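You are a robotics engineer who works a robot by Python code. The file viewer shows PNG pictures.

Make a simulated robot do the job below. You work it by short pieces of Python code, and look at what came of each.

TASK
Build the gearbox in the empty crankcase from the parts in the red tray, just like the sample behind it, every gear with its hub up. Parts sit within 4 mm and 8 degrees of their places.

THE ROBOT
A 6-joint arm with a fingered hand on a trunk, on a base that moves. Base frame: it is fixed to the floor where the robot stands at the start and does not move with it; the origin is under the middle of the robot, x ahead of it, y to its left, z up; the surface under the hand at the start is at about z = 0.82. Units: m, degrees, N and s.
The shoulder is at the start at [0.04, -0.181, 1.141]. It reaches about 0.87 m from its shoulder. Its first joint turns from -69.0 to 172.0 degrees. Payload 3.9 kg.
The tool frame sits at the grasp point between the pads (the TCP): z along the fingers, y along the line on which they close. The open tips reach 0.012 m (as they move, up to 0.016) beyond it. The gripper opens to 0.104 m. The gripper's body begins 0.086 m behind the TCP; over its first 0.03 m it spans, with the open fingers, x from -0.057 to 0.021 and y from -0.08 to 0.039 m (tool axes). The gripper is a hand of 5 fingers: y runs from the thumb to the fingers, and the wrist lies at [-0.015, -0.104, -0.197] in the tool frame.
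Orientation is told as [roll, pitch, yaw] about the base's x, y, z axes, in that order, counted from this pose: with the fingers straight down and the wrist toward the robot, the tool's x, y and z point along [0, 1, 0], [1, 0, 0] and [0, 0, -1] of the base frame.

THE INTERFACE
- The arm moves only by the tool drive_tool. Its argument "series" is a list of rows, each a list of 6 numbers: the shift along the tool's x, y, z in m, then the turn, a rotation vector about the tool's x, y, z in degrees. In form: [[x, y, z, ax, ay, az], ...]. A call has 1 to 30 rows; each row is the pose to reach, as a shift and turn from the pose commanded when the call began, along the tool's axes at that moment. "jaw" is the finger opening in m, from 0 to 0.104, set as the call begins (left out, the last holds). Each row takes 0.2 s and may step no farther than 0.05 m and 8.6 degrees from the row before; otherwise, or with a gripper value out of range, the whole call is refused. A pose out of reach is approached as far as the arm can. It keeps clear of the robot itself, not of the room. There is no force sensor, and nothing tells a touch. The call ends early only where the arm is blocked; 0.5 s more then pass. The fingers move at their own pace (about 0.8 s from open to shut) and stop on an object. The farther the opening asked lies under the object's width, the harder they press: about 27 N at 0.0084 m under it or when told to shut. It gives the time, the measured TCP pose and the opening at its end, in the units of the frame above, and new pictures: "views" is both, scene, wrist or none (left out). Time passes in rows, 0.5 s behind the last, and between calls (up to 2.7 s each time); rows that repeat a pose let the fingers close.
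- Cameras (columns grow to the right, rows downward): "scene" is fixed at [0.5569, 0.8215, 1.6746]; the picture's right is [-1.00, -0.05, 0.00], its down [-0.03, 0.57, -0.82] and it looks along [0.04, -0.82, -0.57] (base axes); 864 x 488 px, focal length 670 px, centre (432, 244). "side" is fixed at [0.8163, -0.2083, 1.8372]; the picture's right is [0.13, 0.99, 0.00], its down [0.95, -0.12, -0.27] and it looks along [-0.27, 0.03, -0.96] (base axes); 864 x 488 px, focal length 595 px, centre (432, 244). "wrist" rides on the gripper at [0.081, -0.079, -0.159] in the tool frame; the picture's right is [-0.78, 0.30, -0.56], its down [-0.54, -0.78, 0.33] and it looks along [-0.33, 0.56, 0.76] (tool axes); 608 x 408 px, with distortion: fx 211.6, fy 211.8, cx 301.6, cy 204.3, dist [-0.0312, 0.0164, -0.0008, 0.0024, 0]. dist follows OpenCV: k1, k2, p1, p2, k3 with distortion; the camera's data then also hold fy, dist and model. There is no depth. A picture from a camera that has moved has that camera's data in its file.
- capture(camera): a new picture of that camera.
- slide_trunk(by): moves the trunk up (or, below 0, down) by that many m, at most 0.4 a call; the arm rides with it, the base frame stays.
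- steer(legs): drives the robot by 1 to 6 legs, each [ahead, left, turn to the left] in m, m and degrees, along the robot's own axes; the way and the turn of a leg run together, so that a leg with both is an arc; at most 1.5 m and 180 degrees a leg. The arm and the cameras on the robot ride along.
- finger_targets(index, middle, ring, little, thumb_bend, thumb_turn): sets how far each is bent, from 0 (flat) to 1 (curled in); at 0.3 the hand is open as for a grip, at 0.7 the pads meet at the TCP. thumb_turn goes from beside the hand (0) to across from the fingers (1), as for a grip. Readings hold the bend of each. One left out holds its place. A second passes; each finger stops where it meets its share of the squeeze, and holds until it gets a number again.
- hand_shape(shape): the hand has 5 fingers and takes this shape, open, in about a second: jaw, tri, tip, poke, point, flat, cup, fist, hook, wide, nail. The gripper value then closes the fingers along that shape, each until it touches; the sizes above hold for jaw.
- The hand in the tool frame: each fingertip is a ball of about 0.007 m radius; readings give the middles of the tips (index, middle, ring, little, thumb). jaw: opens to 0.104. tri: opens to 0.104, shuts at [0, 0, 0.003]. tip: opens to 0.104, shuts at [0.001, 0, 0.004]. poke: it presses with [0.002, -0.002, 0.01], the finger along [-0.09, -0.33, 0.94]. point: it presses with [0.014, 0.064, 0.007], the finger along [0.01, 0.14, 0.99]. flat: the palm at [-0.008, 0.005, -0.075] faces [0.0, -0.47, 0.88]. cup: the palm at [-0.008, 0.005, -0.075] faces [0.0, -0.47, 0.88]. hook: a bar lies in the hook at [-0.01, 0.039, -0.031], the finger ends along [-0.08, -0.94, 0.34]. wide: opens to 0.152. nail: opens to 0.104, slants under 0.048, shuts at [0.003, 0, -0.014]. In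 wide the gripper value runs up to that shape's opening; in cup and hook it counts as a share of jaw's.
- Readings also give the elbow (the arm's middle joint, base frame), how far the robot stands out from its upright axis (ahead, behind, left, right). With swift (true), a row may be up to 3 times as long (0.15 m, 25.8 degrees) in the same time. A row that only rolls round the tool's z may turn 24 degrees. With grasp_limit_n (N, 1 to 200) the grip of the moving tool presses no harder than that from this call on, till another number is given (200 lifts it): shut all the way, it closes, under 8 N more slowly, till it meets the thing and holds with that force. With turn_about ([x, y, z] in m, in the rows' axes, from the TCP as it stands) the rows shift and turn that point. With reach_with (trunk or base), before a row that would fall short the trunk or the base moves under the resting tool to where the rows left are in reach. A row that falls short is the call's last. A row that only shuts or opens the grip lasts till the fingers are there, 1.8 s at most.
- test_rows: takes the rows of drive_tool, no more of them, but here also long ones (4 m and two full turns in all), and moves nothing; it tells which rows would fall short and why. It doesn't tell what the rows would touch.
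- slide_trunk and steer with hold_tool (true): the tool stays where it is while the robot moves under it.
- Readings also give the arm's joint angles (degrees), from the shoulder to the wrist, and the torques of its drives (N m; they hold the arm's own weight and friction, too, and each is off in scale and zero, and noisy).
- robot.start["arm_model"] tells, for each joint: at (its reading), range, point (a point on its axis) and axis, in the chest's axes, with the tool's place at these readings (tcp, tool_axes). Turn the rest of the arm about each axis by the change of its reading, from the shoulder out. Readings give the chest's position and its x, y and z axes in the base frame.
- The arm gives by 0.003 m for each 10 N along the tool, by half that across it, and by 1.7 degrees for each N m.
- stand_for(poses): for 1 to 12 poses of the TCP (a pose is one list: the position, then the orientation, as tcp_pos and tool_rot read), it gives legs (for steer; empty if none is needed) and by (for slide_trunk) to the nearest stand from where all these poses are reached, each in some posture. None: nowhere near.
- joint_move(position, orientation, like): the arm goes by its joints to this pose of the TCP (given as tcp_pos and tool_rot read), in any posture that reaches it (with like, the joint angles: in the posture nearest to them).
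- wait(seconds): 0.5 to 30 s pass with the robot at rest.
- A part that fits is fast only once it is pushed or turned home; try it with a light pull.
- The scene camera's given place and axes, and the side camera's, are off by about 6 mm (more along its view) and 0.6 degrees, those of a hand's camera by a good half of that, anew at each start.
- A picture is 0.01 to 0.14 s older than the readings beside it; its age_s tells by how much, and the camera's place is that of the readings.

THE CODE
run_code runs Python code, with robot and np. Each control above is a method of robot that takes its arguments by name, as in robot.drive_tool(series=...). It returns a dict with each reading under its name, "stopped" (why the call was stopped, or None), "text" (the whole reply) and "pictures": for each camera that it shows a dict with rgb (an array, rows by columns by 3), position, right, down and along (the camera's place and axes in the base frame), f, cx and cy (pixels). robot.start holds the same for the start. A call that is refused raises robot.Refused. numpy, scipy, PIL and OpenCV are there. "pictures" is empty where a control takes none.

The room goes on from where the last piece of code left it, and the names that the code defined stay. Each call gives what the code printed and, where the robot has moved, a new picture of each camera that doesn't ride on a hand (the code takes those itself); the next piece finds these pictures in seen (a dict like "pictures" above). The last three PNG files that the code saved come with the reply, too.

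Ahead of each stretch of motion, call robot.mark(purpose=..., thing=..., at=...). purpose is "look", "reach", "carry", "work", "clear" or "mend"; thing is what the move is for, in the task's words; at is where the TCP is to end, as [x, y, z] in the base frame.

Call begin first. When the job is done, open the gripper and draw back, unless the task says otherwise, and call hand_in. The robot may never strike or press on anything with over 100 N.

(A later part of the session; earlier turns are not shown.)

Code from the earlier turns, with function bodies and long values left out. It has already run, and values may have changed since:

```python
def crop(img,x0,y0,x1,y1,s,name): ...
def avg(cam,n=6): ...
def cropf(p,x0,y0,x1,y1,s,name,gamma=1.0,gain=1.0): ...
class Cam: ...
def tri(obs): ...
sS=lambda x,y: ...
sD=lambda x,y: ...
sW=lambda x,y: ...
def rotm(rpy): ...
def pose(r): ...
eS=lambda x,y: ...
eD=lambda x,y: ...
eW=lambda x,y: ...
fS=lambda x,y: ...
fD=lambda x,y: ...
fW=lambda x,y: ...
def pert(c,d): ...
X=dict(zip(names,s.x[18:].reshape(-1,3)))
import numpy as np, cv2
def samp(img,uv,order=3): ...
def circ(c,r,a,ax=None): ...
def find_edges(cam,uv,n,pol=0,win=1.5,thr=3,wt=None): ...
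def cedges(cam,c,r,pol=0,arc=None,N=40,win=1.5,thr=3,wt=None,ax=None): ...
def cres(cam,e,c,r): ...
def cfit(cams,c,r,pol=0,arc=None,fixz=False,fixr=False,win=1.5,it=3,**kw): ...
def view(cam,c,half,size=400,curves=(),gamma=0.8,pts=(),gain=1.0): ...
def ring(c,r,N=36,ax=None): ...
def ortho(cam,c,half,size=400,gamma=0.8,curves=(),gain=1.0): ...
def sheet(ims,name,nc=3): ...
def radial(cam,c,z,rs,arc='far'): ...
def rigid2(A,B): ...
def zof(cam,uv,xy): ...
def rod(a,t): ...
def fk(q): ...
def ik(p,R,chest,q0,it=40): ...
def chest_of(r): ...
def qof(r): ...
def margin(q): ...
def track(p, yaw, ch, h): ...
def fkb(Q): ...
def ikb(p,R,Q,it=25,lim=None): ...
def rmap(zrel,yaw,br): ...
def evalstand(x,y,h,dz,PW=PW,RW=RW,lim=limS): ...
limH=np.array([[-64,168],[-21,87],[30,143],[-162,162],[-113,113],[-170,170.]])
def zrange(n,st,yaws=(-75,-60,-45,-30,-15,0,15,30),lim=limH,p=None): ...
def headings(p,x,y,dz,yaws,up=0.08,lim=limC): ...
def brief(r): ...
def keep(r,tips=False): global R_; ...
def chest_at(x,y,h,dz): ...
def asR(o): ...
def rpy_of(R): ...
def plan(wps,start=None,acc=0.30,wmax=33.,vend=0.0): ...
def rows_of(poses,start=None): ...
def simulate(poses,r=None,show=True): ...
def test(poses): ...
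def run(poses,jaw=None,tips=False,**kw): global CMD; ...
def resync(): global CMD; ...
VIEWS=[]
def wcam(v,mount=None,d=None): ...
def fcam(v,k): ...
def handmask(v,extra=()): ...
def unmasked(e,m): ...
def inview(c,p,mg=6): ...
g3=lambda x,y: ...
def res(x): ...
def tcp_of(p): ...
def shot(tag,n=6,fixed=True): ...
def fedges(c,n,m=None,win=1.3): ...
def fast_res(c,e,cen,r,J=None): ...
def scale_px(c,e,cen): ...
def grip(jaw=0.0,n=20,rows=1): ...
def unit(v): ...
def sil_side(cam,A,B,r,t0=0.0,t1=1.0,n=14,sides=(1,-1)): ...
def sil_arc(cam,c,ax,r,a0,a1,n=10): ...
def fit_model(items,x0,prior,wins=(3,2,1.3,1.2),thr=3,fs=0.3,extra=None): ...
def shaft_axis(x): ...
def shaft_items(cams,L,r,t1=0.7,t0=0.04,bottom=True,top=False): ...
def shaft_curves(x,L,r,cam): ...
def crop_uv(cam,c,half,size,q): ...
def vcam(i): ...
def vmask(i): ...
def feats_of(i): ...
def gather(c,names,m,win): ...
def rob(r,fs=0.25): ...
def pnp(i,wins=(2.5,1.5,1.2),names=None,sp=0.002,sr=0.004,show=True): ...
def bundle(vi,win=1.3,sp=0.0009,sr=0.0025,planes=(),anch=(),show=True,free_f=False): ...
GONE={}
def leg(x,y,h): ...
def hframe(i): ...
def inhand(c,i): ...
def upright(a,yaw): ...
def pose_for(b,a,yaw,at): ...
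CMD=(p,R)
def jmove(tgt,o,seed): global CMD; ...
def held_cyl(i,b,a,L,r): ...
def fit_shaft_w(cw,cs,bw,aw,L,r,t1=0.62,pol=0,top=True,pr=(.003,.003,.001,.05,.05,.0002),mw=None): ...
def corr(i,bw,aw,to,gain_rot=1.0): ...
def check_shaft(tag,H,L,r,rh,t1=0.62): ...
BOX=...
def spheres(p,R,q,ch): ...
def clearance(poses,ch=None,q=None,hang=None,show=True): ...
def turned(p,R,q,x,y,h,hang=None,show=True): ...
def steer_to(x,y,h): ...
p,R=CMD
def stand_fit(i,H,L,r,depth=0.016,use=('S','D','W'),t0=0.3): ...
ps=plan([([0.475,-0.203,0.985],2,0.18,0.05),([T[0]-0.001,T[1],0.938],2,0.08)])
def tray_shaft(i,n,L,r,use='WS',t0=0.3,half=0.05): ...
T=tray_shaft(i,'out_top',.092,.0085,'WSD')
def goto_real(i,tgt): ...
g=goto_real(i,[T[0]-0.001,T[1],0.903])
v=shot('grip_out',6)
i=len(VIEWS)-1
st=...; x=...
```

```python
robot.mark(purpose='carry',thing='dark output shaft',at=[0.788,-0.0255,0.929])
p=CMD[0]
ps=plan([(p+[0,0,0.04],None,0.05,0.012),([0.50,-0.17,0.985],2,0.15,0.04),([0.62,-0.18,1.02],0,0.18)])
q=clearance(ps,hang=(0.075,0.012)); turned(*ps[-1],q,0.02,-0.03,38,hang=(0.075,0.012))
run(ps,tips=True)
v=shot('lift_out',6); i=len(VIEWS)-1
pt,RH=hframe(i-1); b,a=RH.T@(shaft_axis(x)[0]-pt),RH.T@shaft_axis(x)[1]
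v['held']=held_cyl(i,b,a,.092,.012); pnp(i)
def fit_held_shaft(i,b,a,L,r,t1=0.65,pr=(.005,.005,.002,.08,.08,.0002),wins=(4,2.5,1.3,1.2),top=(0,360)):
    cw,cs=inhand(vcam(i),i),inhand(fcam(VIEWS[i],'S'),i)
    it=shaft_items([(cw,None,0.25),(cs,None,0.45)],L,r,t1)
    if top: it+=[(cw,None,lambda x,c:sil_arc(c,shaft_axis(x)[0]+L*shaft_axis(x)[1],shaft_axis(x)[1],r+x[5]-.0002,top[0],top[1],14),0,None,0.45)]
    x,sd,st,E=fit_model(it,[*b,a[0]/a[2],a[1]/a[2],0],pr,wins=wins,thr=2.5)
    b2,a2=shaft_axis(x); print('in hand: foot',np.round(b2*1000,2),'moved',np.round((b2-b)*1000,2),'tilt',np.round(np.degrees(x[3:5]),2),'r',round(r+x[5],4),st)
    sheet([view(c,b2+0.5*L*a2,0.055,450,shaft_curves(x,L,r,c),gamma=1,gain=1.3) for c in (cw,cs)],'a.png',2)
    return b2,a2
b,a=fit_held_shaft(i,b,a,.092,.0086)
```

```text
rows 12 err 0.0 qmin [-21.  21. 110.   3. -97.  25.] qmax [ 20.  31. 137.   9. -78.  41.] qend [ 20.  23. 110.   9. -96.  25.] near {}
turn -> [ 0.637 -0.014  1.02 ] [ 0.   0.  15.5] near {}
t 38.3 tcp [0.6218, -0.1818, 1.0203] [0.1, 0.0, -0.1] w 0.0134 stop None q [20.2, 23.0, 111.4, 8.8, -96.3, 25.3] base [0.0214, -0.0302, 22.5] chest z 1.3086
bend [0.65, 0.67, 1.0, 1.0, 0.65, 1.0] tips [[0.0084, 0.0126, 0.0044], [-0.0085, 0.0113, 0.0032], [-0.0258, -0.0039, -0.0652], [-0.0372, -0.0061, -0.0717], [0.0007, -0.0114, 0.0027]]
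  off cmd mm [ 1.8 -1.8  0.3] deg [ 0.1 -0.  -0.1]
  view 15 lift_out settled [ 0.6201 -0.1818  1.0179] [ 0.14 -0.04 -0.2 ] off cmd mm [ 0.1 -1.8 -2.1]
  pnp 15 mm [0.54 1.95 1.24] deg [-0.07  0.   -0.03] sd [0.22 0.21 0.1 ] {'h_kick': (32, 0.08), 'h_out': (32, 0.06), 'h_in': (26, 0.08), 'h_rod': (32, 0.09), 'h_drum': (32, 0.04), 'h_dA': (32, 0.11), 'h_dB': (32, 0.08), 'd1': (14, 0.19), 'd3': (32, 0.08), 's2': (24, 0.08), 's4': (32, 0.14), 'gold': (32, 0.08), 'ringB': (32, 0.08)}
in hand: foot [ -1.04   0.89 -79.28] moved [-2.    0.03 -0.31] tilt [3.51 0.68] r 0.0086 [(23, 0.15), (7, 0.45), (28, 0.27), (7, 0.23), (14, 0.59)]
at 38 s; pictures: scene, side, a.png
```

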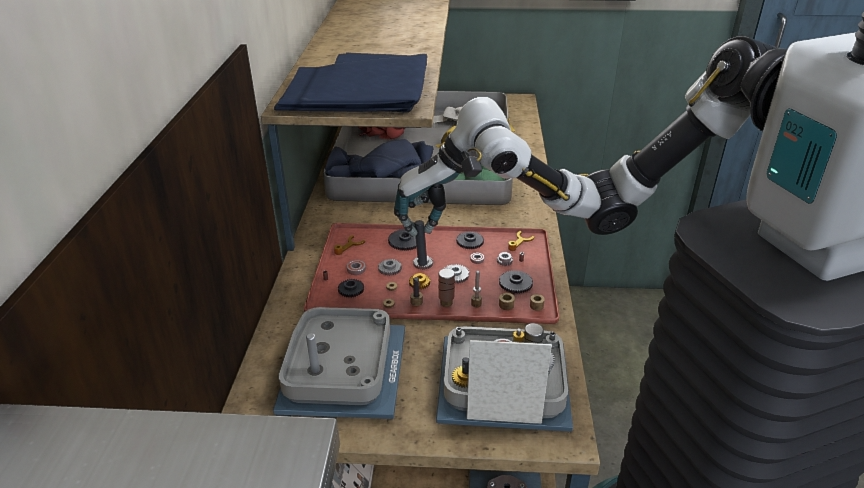

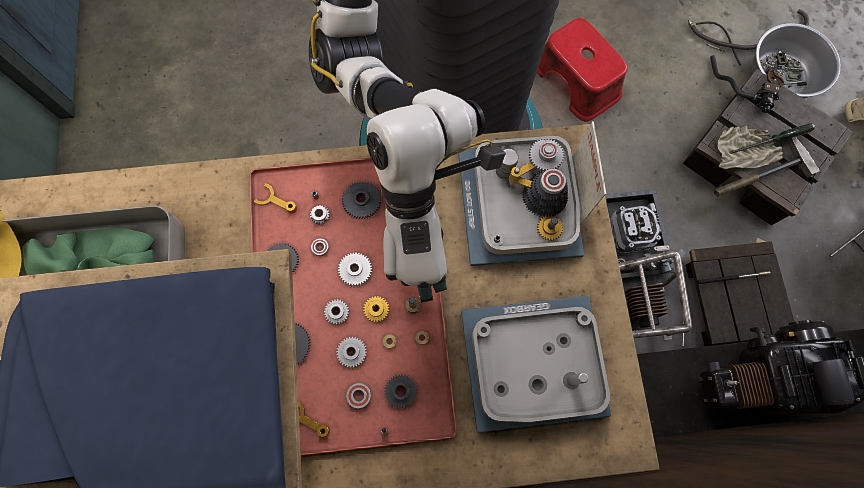

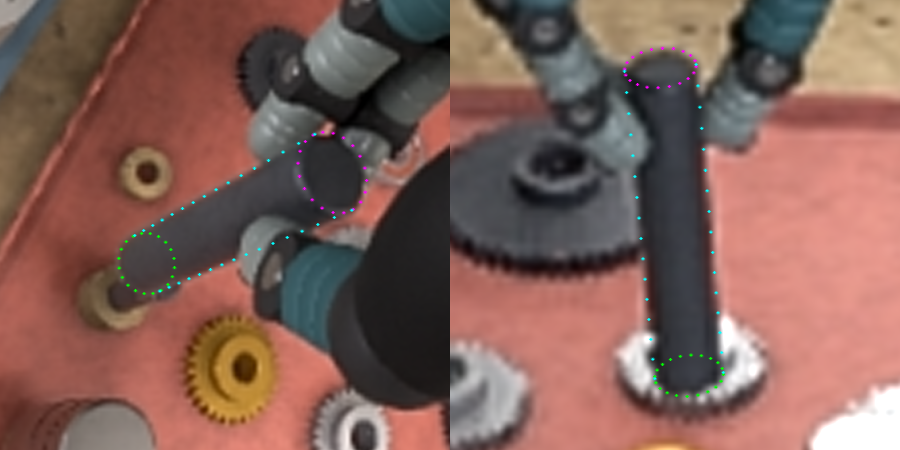

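```python
def relocate(tag,held=None,n=3):
    """after a base move: take the commanded pose from the wrist picture"""
    global CMD
    v=shot(tag,n,False); i=len(VIEWS)-1
    if held is not None: v['held']=held(i)
    pnp(i,show=False); CMD=vcam(i).tcp; print('  located',np.round(CMD[0],4),np.round(rpy_of(CMD[1]),2)); return i
steer_to(0.02,-0.03,38)
relocate('turn_out',lambda i:held_cyl(i,b,a,.092,.012))
H=X['h_out']; p1,R1=pose_for(b,a,10,H+[-0.012,0,0.065]); p2,_=pose_for(b,a,10,H+[0,0,0.004])
ps=plan([(p1,R1,0.16,0.04),(p2,R1,0.06)]); clearance(ps); run(ps)
def over_hole(tag,H,L,r,rh,t1=0.65):
    global b,a
    v=shot(tag,8); i=len(VIEWS)-1; v['held']=held_cyl(i,b,a,L,r+.002); pnp(i)
    cw,cs=vcam(i),fcam(v,'S'); pt,RH=hframe(i); bw=RH@b+pt; aw=RH@a
    x,sd,st,E=fit_shaft_w(cw,cs,bw,aw,L,r,t1,pr=(.002,.002,.0005,.03,.03,.0002))
    print('pred',np.round((bw-H)*1000,2),np.round(np.degrees(aw[:2]),2),'fit',np.round((x[:3]-H)*1000,2),np.round(np.degrees(x[3:5]),2),st)
    sheet([view(c,H+[0,0,.012],0.028,450,shaft_curves(x,L,r,c)+[ring(H,rh),ring(H,rh+.006)],gamma=1.0,gain=1.5) for c in (cw,cs)],'a.png',2)
    bw,aw=shaft_axis(x); b,a=RH.T@(bw-pt),RH.T@aw
    return i,bw,aw
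i,bw,aw=over_hole('over_out',H,.092,.0085,.009)
```

```text
t 40.0 tcp [0.637, -0.0166, 1.0204] [0.1, -0.1, 15.2] w 0.0139 stop None q [20.2, 23.0, 111.5, 8.8, -96.4, 25.3] base [0.0205, -0.0329, 37.9] chest z 1.3084
  view 16 turn_out settled [ 0.6372 -0.0162  1.0196] [ 0.11 -0.07 15.32] off cmd mm [ 0.2  0.4 -0.8]
  located [ 0.6375 -0.016   1.0191] [ 0.01 -0.07 15.18]
rows 10 err 0.0 qmin [ 21.  23.  66.   7. -95.  20.] qmax [ 36.  25. 109.   9. -65.  25.] qend [ 36.  23.  66.   7. -65.  20.] near {}
t 42.5 tcp [0.7889, -0.0291, 0.9496] [0.9, -3.4, 10.2] w 0.0138 stop None q [35.7, 23.6, 68.1, 7.1, -66.2, 19.9] base [0.0205, -0.0328, 37.9] chest z 1.3098
  off cmd mm [ 0.9 -1.4  2.2] deg [0.2  0.14 0.23]
  view 17 over_out settled [ 0.7909 -0.0306  0.9479] [ 0.73 -3.41 10.2 ] off cmd mm [ 3.  -2.9  0.5]
  pnp 17 mm [-1.56  1.69 -0.38] deg [-0.08  0.07 -0.02] sd [0.16 0.07 0.17] {'h_kick': (24, 0.1), 'h_out': (23, 0.15), 'h_in': (25, 0.11), 'h_rod': (32, 0.11), 'h_drum': (32, 0.08), 'h_dA': (32, 0.27), 'h_dB': (32, 0.21), 'd4': (32, 0.18), 'bL': (32, 0.25), 'fk2': (32, 0.18)}
pred [ 1.16 -1.26  4.11] [0.17 0.04] fit [0.03 0.64 3.55] [ 1.24 -2.15] [(25, 0.36), (7, 0.43), (28, 0.48), (3, 0.54), (8, 0.34)]
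at 42 s; pictures: scene, side, a.png
```

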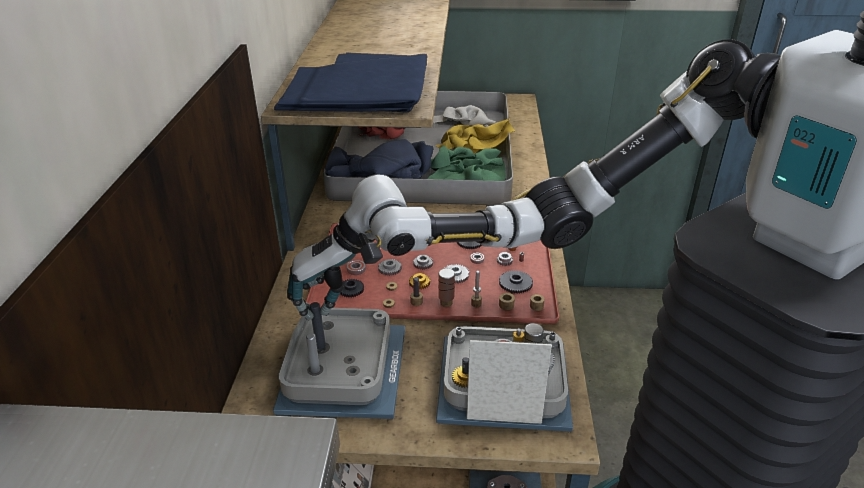

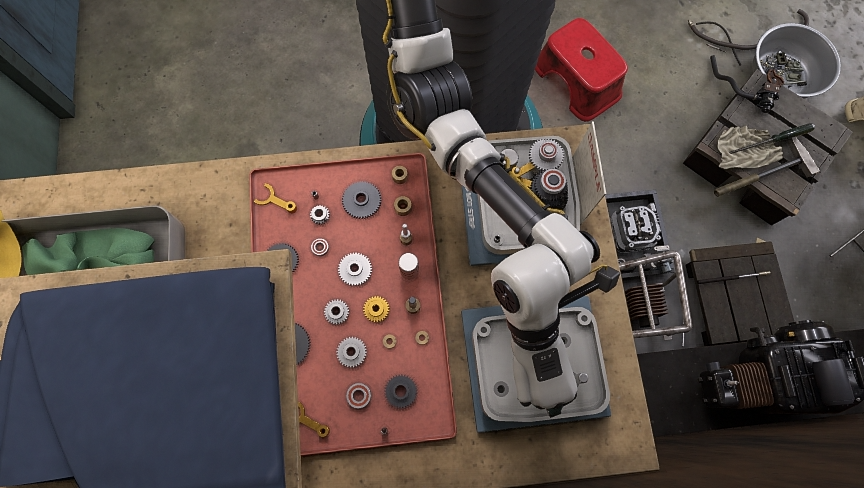

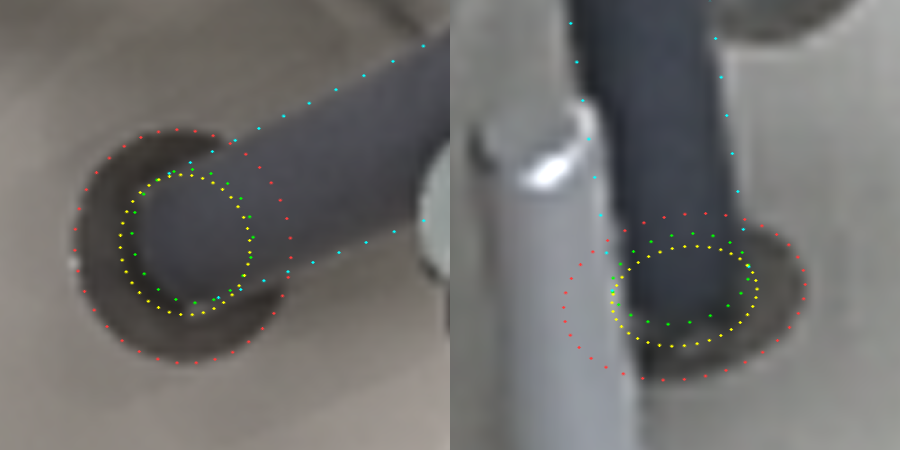

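```python
ims=[]
for j in (15,16,17):
    c=inhand(vcam(j),j); x=np.r_[b,a[0]/a[2],a[1]/a[2],0]
    ims.append(view(c,b+0.046*a,0.042,530,shaft_curves(x,.092,.0085,c),gamma=1,gain=1.6))
sheet(ims,'a.png'); print(b,a)
```

```text
[-0.0018  0.003  -0.0798] [ 0.0727 -0.029   0.9969]
at 42 s; pictures: a.png
```

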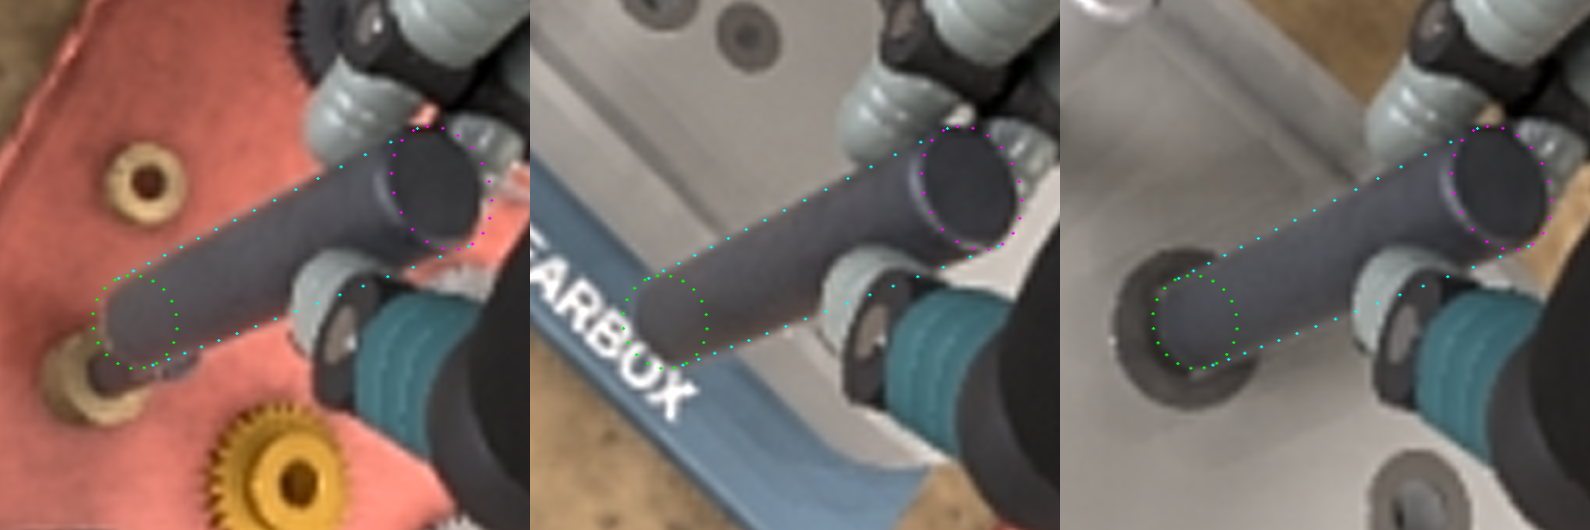

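```python
b15,a15=np.array([-1.04,0.89,-79.28])/1000,unit([np.radians(3.51),np.radians(0.68),1])
ims=[]
for j,g in ((15,1.6),(16,1.6),(17,3.0)):
    c=inhand(vcam(j),j); pt,RH=hframe(j); Hh=RH.T@(H-pt)
    cv=[ring(b15,.0085,30,a15),ring(b,.0085,30,a)]+([ring(Hh,.009,40,RH.T@[0,0,1])] if j==17 else [])
    ims.append(view(c,b15,0.016,500,cv,gamma=1,gain=g))
sheet(ims,'a.png')
for j in (15,16):
    c=inhand(vcam(j),j)
    it=[(c,None,lambda x,c:sil_arc(c,*shaft_axis(x),.0085,-85,85,21),0,None,0.25)]+shaft_items([(c,None,0.25)],.092,.0085,0.65,0.04,False)
    x,sd,st,E=fit_model(it,[*b15,a15[0],a15[1],0],[.003,.003,.00001,.05,.05,.0002],wins=(1.5,1.2,1.2)); print(j,x*1000,st)
```

```text
15 [ -1.4047   1.1403 -79.28    83.8798  -6.5177   0.1609] [(21, 0.53), (23, 0.21)]
16 [ -0.2567   1.21   -79.28    13.662   28.9033   0.0208] [(19, 0.39), (28, 0.23)]
at 42 s; pictures: a.png
```

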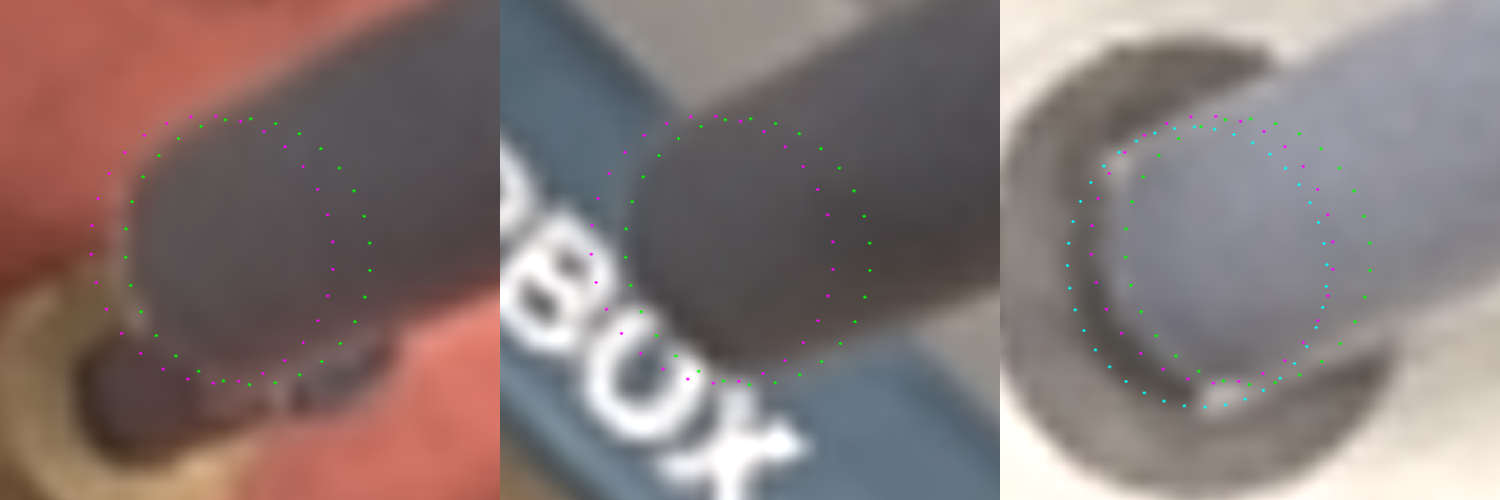

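```python
b,a=(b+b15)/2,a15
d=np.array([-0.0006,0.0003,0])
run(plan([(CMD[0]+d+[0,0,-0.002],None,0.008),(CMD[0]+d+[0,0,-0.010],None,0.01)]),tips=True)
i,cw,cs,bw,aw=check_shaft('enter_out',H,.092,.0085,.009)
```

```text
t 44.1 tcp [0.7885, -0.028, 0.9386] [0.8, -3.4, 10.2] w 0.0129 stop None q [35.4, 22.9, 66.8, 6.4, -64.7, 20.1] base [0.0205, -0.0328, 37.9] chest z 1.3098
bend [0.66, 0.68, 1.0, 1.0, 0.65, 1.0] tips [[0.008, 0.0131, 0.0033], [-0.0088, 0.0114, 0.0024], [-0.0258, -0.0039, -0.0652], [-0.0372, -0.0061, -0.0717], [0.0004, -0.0113, 0.0024]]
  off cmd mm [ 1.1 -0.6  1.2] deg [0.1  0.12 0.23]
  view 18 enter_out settled [ 0.7893 -0.0269  0.9373] [ 0.69 -3.2  10.23] off cmd mm [ 1.9  0.5 -0.1]
  pnp 18 mm [-1.04  0.61 -0.3 ] deg [-0.   -0.05 -0.05] sd [0.13 0.06 0.17] {'h_kick': (15, 0.05), 'h_out': (20, 0.1), 'h_in': (25, 0.13), 'h_rod': (32, 0.13), 'h_drum': (32, 0.1), 'h_dA': (32, 0.18), 'h_dB': (32, 0.24), 'd4': (32, 0.18), 'bL': (32, 0.18), 'fk2': (32, 0.15)}
pred [-0.6166  2.2958 -6.6579] [0.0044 0.0009 1.    ]
at 44 s; pictures: scene, side, a.png
```

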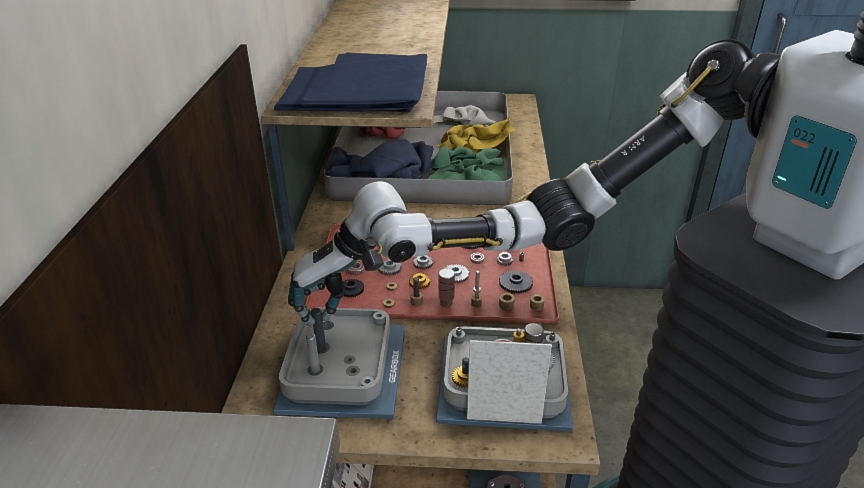

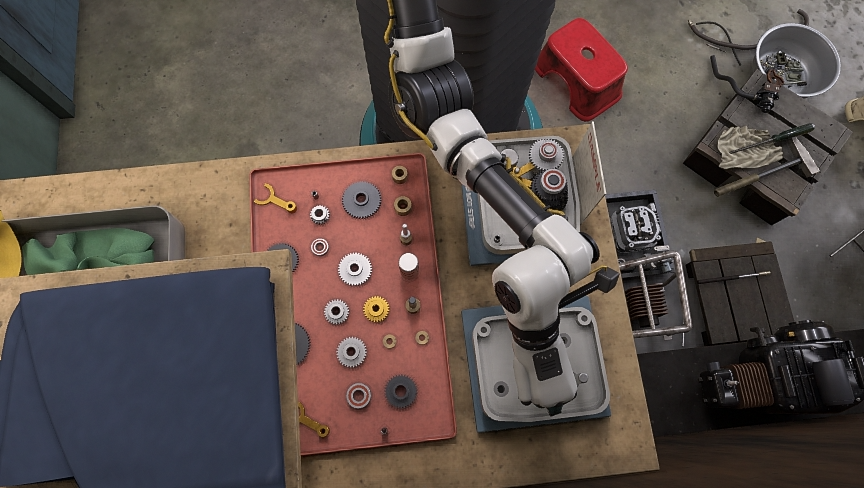

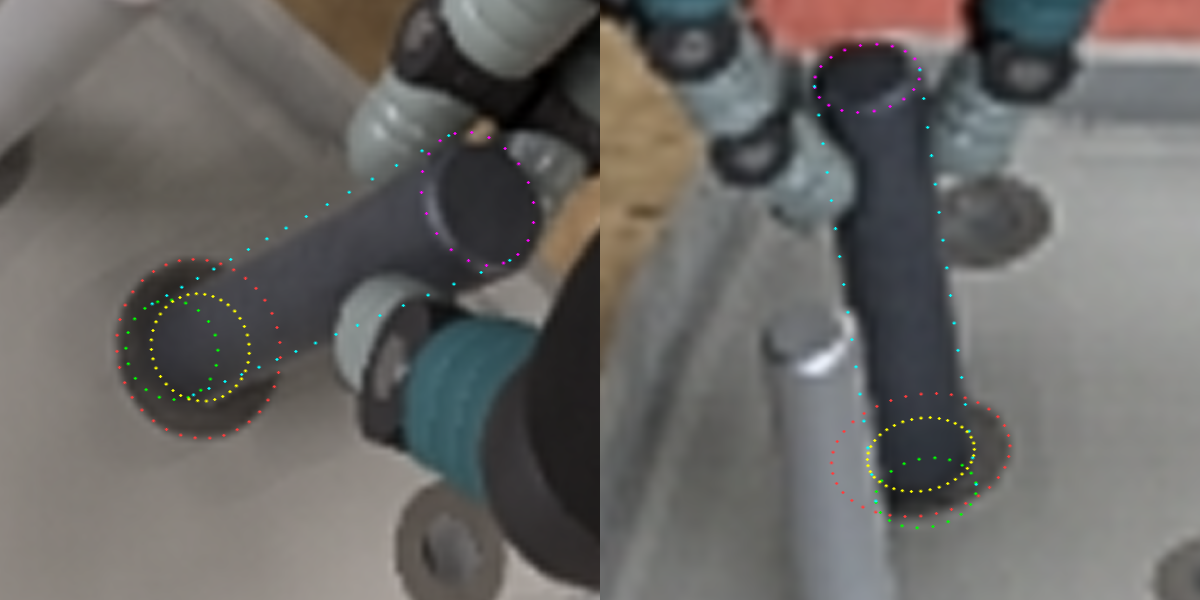

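```python
run(plan([(CMD[0]+[0.0002,-0.0012,-0.0098],None,0.015)]),tips=True)
i,cw,cs,bw,aw=check_shaft('home_out',H,.092,.0085,.009)
```

```text
t 45.1 tcp [0.788, -0.0288, 0.9295] [0.8, -3.5, 10.1] w 0.0142 stop None q [34.9, 22.9, 65.9, 6.5, -63.2, 20.2] base [0.0205, -0.0328, 37.9] chest z 1.3098
bend [0.66, 0.68, 1.0, 1.0, 0.65, 1.0] tips [[0.008, 0.0131, 0.0033], [-0.0088, 0.0114, 0.0024], [-0.0258, -0.0039, -0.0652], [-0.0372, -0.0061, -0.0717], [0.0003, -0.0115, 0.0023]]
  off cmd mm [ 0.4 -0.2  1.9] deg [0.12 0.02 0.13]
  view 19 home_out settled [ 0.79   -0.0282  0.9289] [ 0.72 -3.5  10.22] off cmd mm [2.4 0.4 1.4]
  pnp 19 mm [-1.49  0.13 -0.18] deg [-0.03  0.1  -0.04] sd [0.12 0.06 0.17] {'h_kick': (12, 0.08), 'h_out': (15, 0.08), 'h_in': (25, 0.14), 'h_rod': (32, 0.08), 'h_drum': (32, 0.1), 'h_dA': (32, 0.25), 'h_dB': (32, 0.3), 'd4': (32, 0.13), 'bL': (31, 0.3), 'fk2': (32, 0.1)}
pred [ -0.2134   0.6049 -14.9136] [ 0.002  -0.0001  1.    ]
at 45 s; pictures: scene, side, a.png
```

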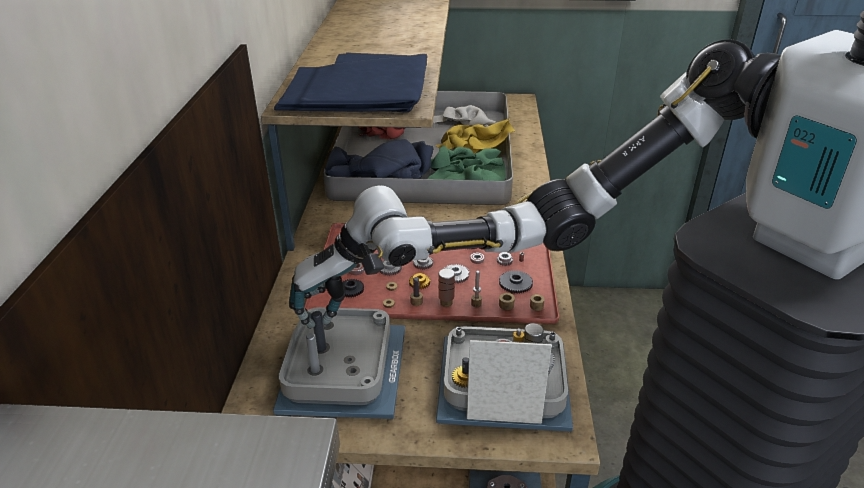

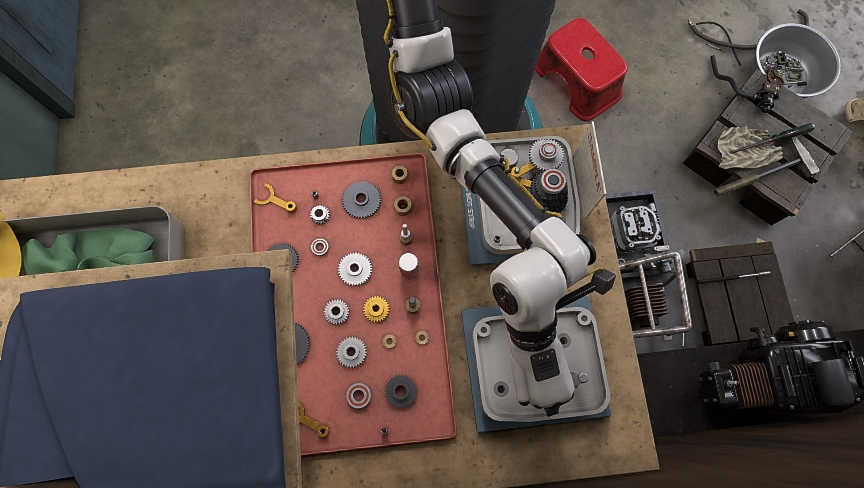

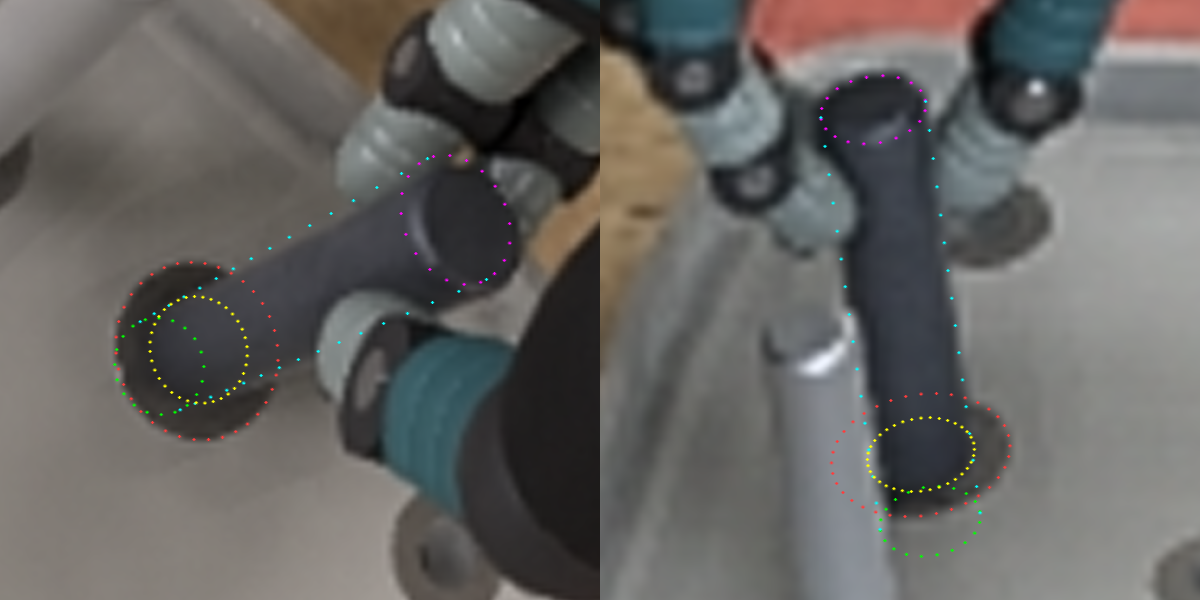

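```python
def qs(p,yaw,st):
    ok,Q,P,sv=evalstand(*st,np.array([p],float),np.array([rotm([0,0,yaw])]),limH); return (np.round(Q[0]).astype(int).tolist() if ok[0] else None)
for h in (26,30,34,38):
    st=(0.0205,-0.033,h,0.164); print('h',h)
    print('  out',[qs([0.7895,-0.0255,z],10,st) for z in (0.88,0.96)],' in',[qs([0.79,0.028,z],35,st) for z in (0.88,0.96)])
    for n in ('d1','s2','d4','s3','s4','bL','rod_top'): print('  ',n,[qs([*X[n][:2],X[n][2]+0.03],y,st) for y in (-30,0)])
```

```text
h 26
  out [None, [54, 7, 44, -3, -61, 12]]  in [None, None]
   d1 [[7, 46, 73, 18, -59, 53], [2, 54, 72, 45, -45, 16]]
   s2 [[0, 40, 91, 8, -71, 62], [-9, 51, 93, 29, -51, 37]]
   d4 [[42, 21, 40, -12, -57, 50], [38, 26, 48, 14, -52, 11]]
   s3 [[19, 32, 71, 2, -67, 52], [14, 40, 75, 27, -56, 20]]
   s4 [[-12, 37, 107, 2, -77, 70], [-24, 54, 109, 19, -52, 55]]
   bL [[41, 27, 37, -5, -53, 45], [38, 33, 43, 23, -49, 3]]
   rod_top [[-3, 17, 121, -15, -97, 56], [-15, 37, 127, 10, -79, 47]]
h 30
  out [[51, 11, 34, -1, -49, 14], [50, 12, 51, 0, -65, 13]]  in [None, [58, 11, 39, 16, -61, -16]]
   d1 [[-4, 54, 76, 23, -56, 62], [-11, 62, 75, 50, -37, 26]]
   s2 [[-10, 48, 94, 13, -68, 72], [-21, 61, 95, 30, -43, 52]]
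   d4 [[36, 25, 47, -7, -60, 51], [31, 32, 54, 18, -54, 15]]
   s3 [[12, 38, 75, 7, -67, 57], [5, 47, 78, 31, -53, 27]]
   s4 [[-21, 47, 110, 7, -75, 82], [-43, 73, 109, 11, -40, 86]]
   bL [[34, 32, 45, 0, -56, 47], [30, 38, 49, 28, -50, 8]]
   rod_top [[-9, 26, 124, -9, -98, 66], [-28, 56, 130, 13, -71, 69]]
h 34
  out [[45, 16, 43, 2, -53, 16], [45, 17, 57, 3, -68, 15]]  in [None, [53, 16, 48, 18, -65, -13]]
   d1 [[-18, 63, 79, 28, -50, 75], [-29, 72, 77, 51, -25, 42]]
   s2 [[-22, 59, 97, 18, -63, 86], None]
   d4 [[30, 31, 53, -3, -63, 54], [24, 37, 60, 22, -54, 20]]
   s3 [[3, 45, 79, 12, -67, 65], [-5, 54, 81, 34, -47, 37]]
   s4 [[-35, 62, 112, 11, -69, 101], None]
   bL [[27, 37, 51, 5, -58, 51], [22, 44, 55, 32, -49, 14]]
   rod_top [[-18, 37, 128, -1, -98, 79], None]
h 38
  out [[40, 20, 50, 5, -56, 18], [41, 23, 63, 7, -70, 18]]  in [[49, 19, 39, 22, -53, -15], [47, 21, 55, 21, -67, -10]]
   d1 [[-43, 79, 82, 31, -37, 100], None]
   s2 [None, None]
   d4 [[23, 36, 58, 2, -64, 58], [17, 43, 64, 26, -53, 26]]
   s3 [[-7, 53, 83, 18, -64, 74], [-19, 64, 84, 36, -39, 51]]
   s4 [None, None]
   bL [[19, 43, 56, 11, -59, 56], [13, 50, 59, 37, -47, 20]]
   rod_top [[-33, 60, 132, 11, -92, 105], None]
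at 45 s; pictures: none, as the robot has not moved
```

```python
BOX['shelf']=([0.603,-1.6,1.138],[0.96,-0.338,1.205]); BOX['bracket']=([0.628,-0.40,1.115],[0.96,-0.368,1.14])
def gpose(n,yaw,z,off=0.002):
    return np.array([X[n][0]-off*np.cos(np.radians(yaw)),X[n][1]-off*np.sin(np.radians(yaw)),z])
p,R=CMD
for yw in (-40,-50,-60):
    g=gpose('d1',yw,0.856)
    ps=plan([(p+[0,0,0.045],None,0.09,0.02),([0.73,-0.2,0.95],-25,0.2,0.07),([0.68,-0.38,0.88],yw,0.18,0.04),(g,yw,0.08),(gpose('d1',yw,0.838),yw,0.05)])
    print(yw); clearance(ps)
```

```text
-40
rows 19 err 0.0 qmin [-27.  23.  66.   6. -81.  20.] qmax [ 35.  68.  89.  28. -52.  95.] qend [-22.  61.  76.  24. -52.  89.] near {'shelf': (0.007, 12, 10), 'bracket': (0.013, 14, 10), 'table': (0.028, 18, 3)}
-50
rows 19 err 0.0 qmin [-19.  23.  66.   6. -81.  20.] qmax [ 35.  62.  88.  25. -61.  96.] qend [-16.  58.  74.  22. -61.  92.] near {'shelf': (0.013, 13, 10), 'bracket': (0.014, 14, 10), 'table': (0.028, 18, 3)}
-60
rows 19 err 0.0 qmin [-12.  23.  66.   6. -82.  20.] qmax [ 35.  58.  87.  22. -64.  98.] qend [ -9.  54.  71.  19. -69.  96.] near {'shelf': (0.018, 13, 10), 'bracket': (0.015, 15, 10), 'table': (0.028, 18, 3)}
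at 45 s; pictures: none, as the robot has not moved
```

```python
PATHS=[]
_run=run
def run(poses,jaw=None,tips=False,**kw):
    PATHS.append({'start':CMD,'poses':list(poses),'chest':chest_of(R_),'q0':qof(R_),'view':len(VIEWS)})
    return _run(poses,jaw,tips,**kw)
robot.mark(purpose='clear',thing='dark output shaft',at=[0.788,-0.028,0.975])
p,R=CMD; yw=-60; g=gpose('d1',yw,0.8535)
ps=[(p,R)]*2+plan([(p+[0,0,0.048],None,0.09,0.02),([0.735,-0.19,0.935],-30,0.2,0.07),([0.69,-0.33,0.868],yw,0.18,0.04),([g[0],g[1],0.866],yw,0.1,0.012),(g,yw,0.05)])
clearance(ps)
robot.mark(purpose='reach',thing='largest dark gear',at=[float(g[0]),float(g[1]),0.838])
run(ps,jaw=0.042,tips=True)
v=shot('pre_d1',6); i=len(VIEWS)-1; pnp(i)
xo=stand_fit(i,X['h_out'],.092,.0085,0.015,use=('S','D'))
cropf(v['W'],0,0,608,408,2,'b.png')
```

```text
rows 21 err 0.0 qmin [-13.  23.  65.   2. -84.  20.] qmax [ 36.  59.  82.  23. -62.  99.] qend [-12.  58.  74.  22. -71.  98.] near {'shelf': (0.021, 18, 10), 'bracket': (0.012, 19, 10)}
t 51.2 tcp [0.6747, -0.4235, 0.8541] [0.1, 0.4, -60.0] w 0.0411 stop None q [-11.9, 58.3, 75.5, 22.7, -71.2, 98.2] base [0.0205, -0.0328, 37.9] chest z 1.3077
bend [0.54, 0.54, 0.95, 0.96, 0.55, 1.0] tips [[0.0097, 0.0279, 0.0036], [-0.0093, 0.0283, 0.0035], [-0.025, -0.0073, -0.0548], [-0.0373, -0.0081, -0.0616], [-0.0006, -0.028, 0.0028]]
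  off cmd mm [ 1.5 -0.4  0.6] deg [ 0.4   0.11 -0.  ]
  view 20 pre_d1 settled [ 0.6736 -0.4235  0.852 ] [  0.03   0.45 -60.03] off cmd mm [ 0.4 -0.5 -1.5]
  pnp 20 mm [ 1.6   1.88 -0.41] deg [-0.07  0.01 -0.23] sd [0.08 0.07 0.16] {'d1': (24, 0.32), 'd3': (32, 0.13), 's2': (28, 0.3), 'bL': (11, 0.34), 'fk2': (17, 0.46)}
top [ 0.7912 -0.0249  0.9408] off mm [-0.2   0.41 76.58] tilt [-0.06  0.31] r 0.0086 [(27, 0.38), (9, 0.11), (26, 0.52), (9, 0.15)]
at 51 s; pictures: scene, side, a.png, b.png
```

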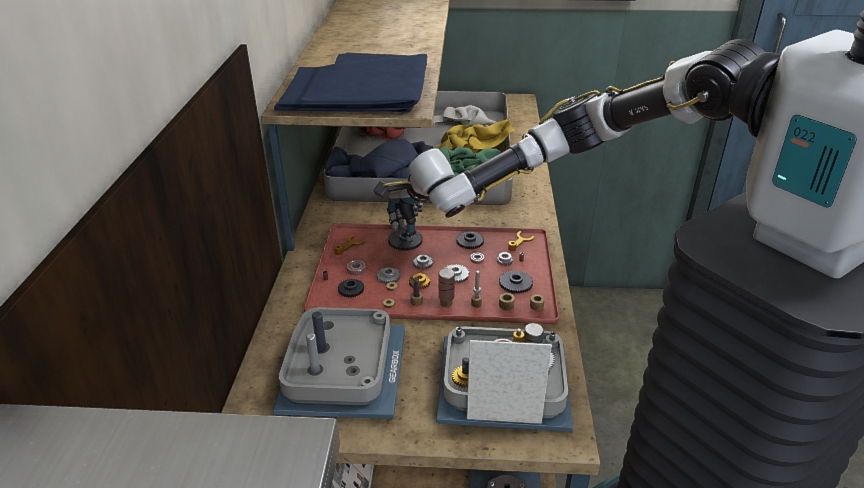

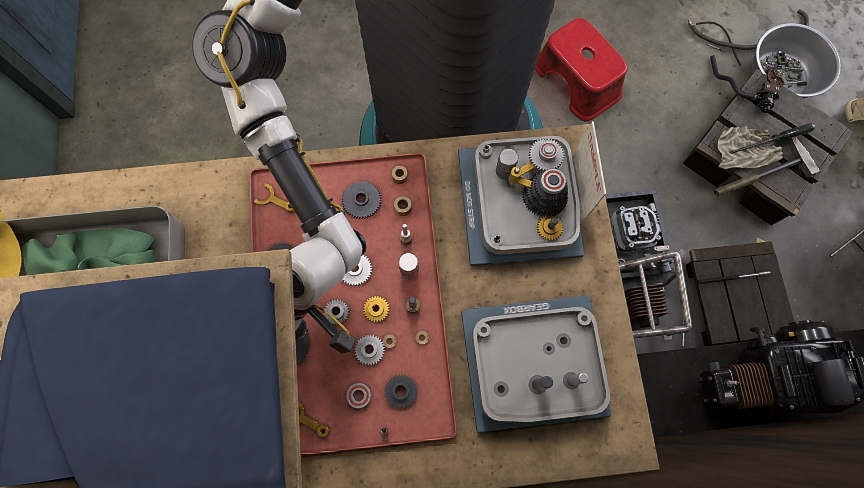

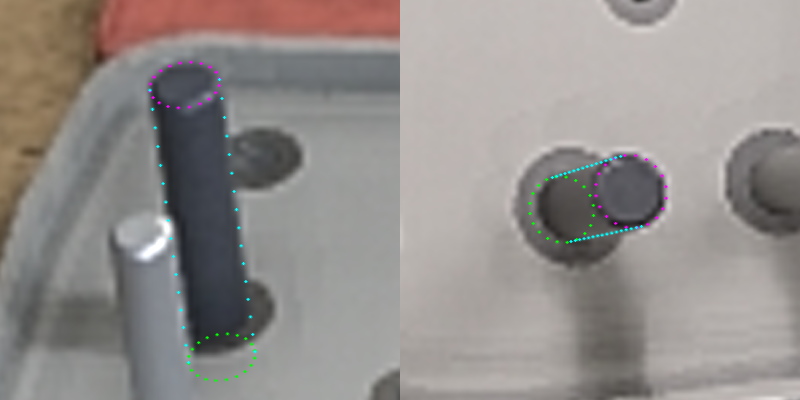

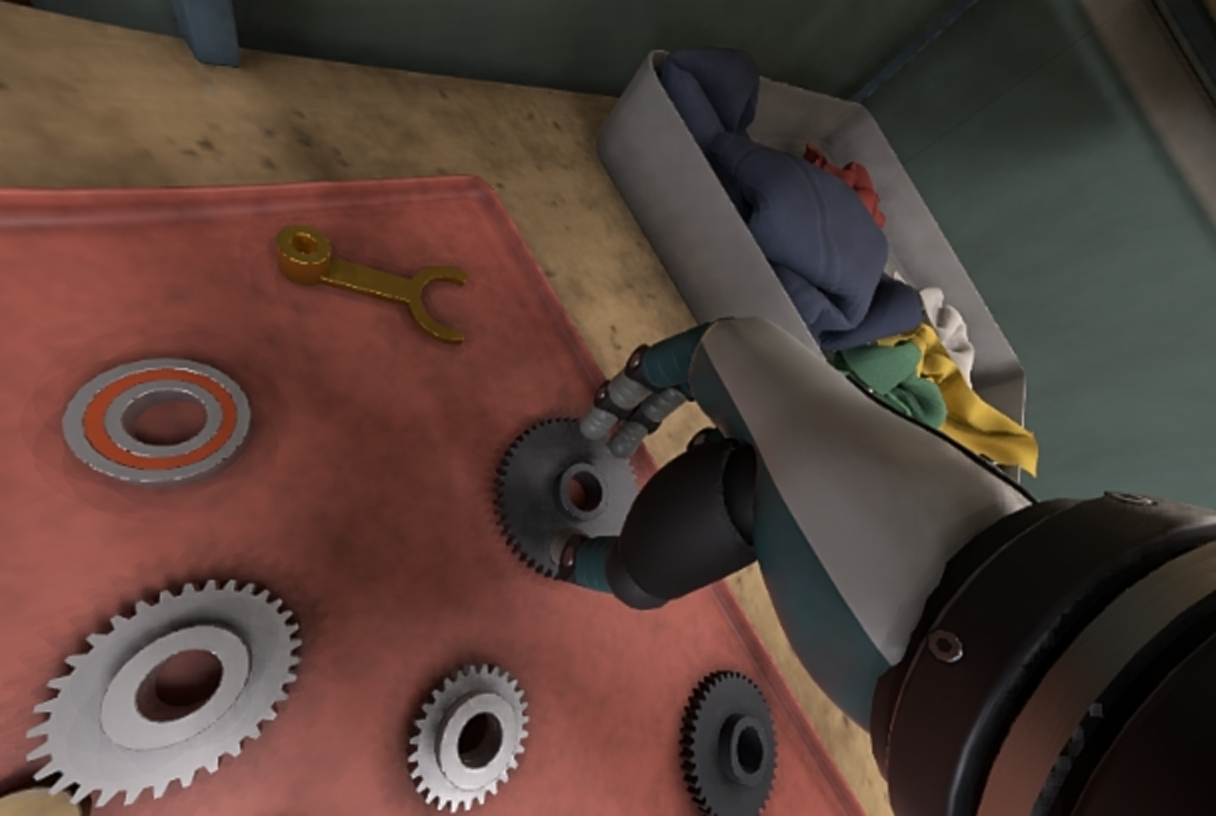

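```python
va,vb=VIEWS[19],VIEWS[20]
def pair(k,box,s):
    A=cropf(va[k],*box,s,None); B=cropf(vb[k],*box,s,None); g=lambda a:a.mean(2)/a.mean()*110
    D=np.clip(np.dstack([g(A),g(B),g(B)]),0,255).astype(np.uint8); return [A,B,D]
sheet(pair('D',(240,140,470,465),2),'a.png',3)
va=VIEWS[13]; sheet(pair('S',(295,210,570,330),3),'b.png',1)
P_=PATHS[-1]; print(np.round([np.r_[p,rpy_of(R)[2]] for p,R in P_['poses']],3)); print(R_['text'])
```

```text
[[  0.788  -0.029   0.928   9.979]
 [  0.788  -0.029   0.928   9.979]
 [  0.788  -0.029   0.936   9.979]
 [  0.788  -0.029   0.953   9.979]
 [  0.785  -0.037   0.971   7.943]
 [  0.776  -0.063   0.967   1.384]
 [  0.768  -0.09    0.96   -5.177]
 [  0.759  -0.116   0.954 -11.736]
 [  0.75   -0.143   0.947 -18.29 ]
 [  0.741  -0.17    0.938 -24.85 ]
 [  0.732  -0.198   0.928 -31.417]
 [  0.723  -0.228   0.916 -37.99 ]
 [  0.713  -0.258   0.902 -44.567]
 [  0.703  -0.289   0.888 -51.155]
 [  0.694  -0.319   0.875 -56.664]
 [  0.688  -0.345   0.869 -59.259]
 [  0.683  -0.367   0.867 -59.993]
 [  0.68   -0.387   0.867 -60.   ]
 [  0.676  -0.406   0.866 -60.   ]
 [  0.673  -0.422   0.861 -60.   ]
 [  0.673  -0.423   0.854 -60.   ]]
t: 51.2
tcp_pos: [0.6747, -0.4235, 0.8541]
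tool_rot: [0.1, 0.4, -60.0]
grip_width: 0.0411
shape: tri
bend: [0.54, 0.54, 0.95, 0.96, 0.55, 1.0]
fingertips: [[0.0097, 0.0279, 0.0036], [-0.0093, 0.0283, 0.0035], [-0.025, -0.0073, -0.0548], [-0.0373, -0.0081, -0.0616], [-0.0006, -0.028, 0.0028]]
joint angles: [-11.9, 58.3, 0.0, 75.5, 22.7, -71.2, 98.2]
joint torques: [6.64, 15.69, -0.61, 2.03, -1.42, -0.11, 0.02]
elbow: [0.3097, -0.3897, 1.1306]
joints allow a turn about the tool's z of: [50.0, -60.0]
trunk travel left (down, up): [-0.411, 0.046]
robot x, y, heading: [0.0205, -0.0328, 37.9]
stands out: [0.313, 0.31, 0.284, 0.774]
chest position: [0.0029, -0.0521, 1.3077]
chest axes: [[0.7898, 0.6133, -0.0063], [-0.6133, 0.7899, 0.0045], [0.0077, 0.0003, 1.0]]
at 51 s; pictures: a.png, b.png
```

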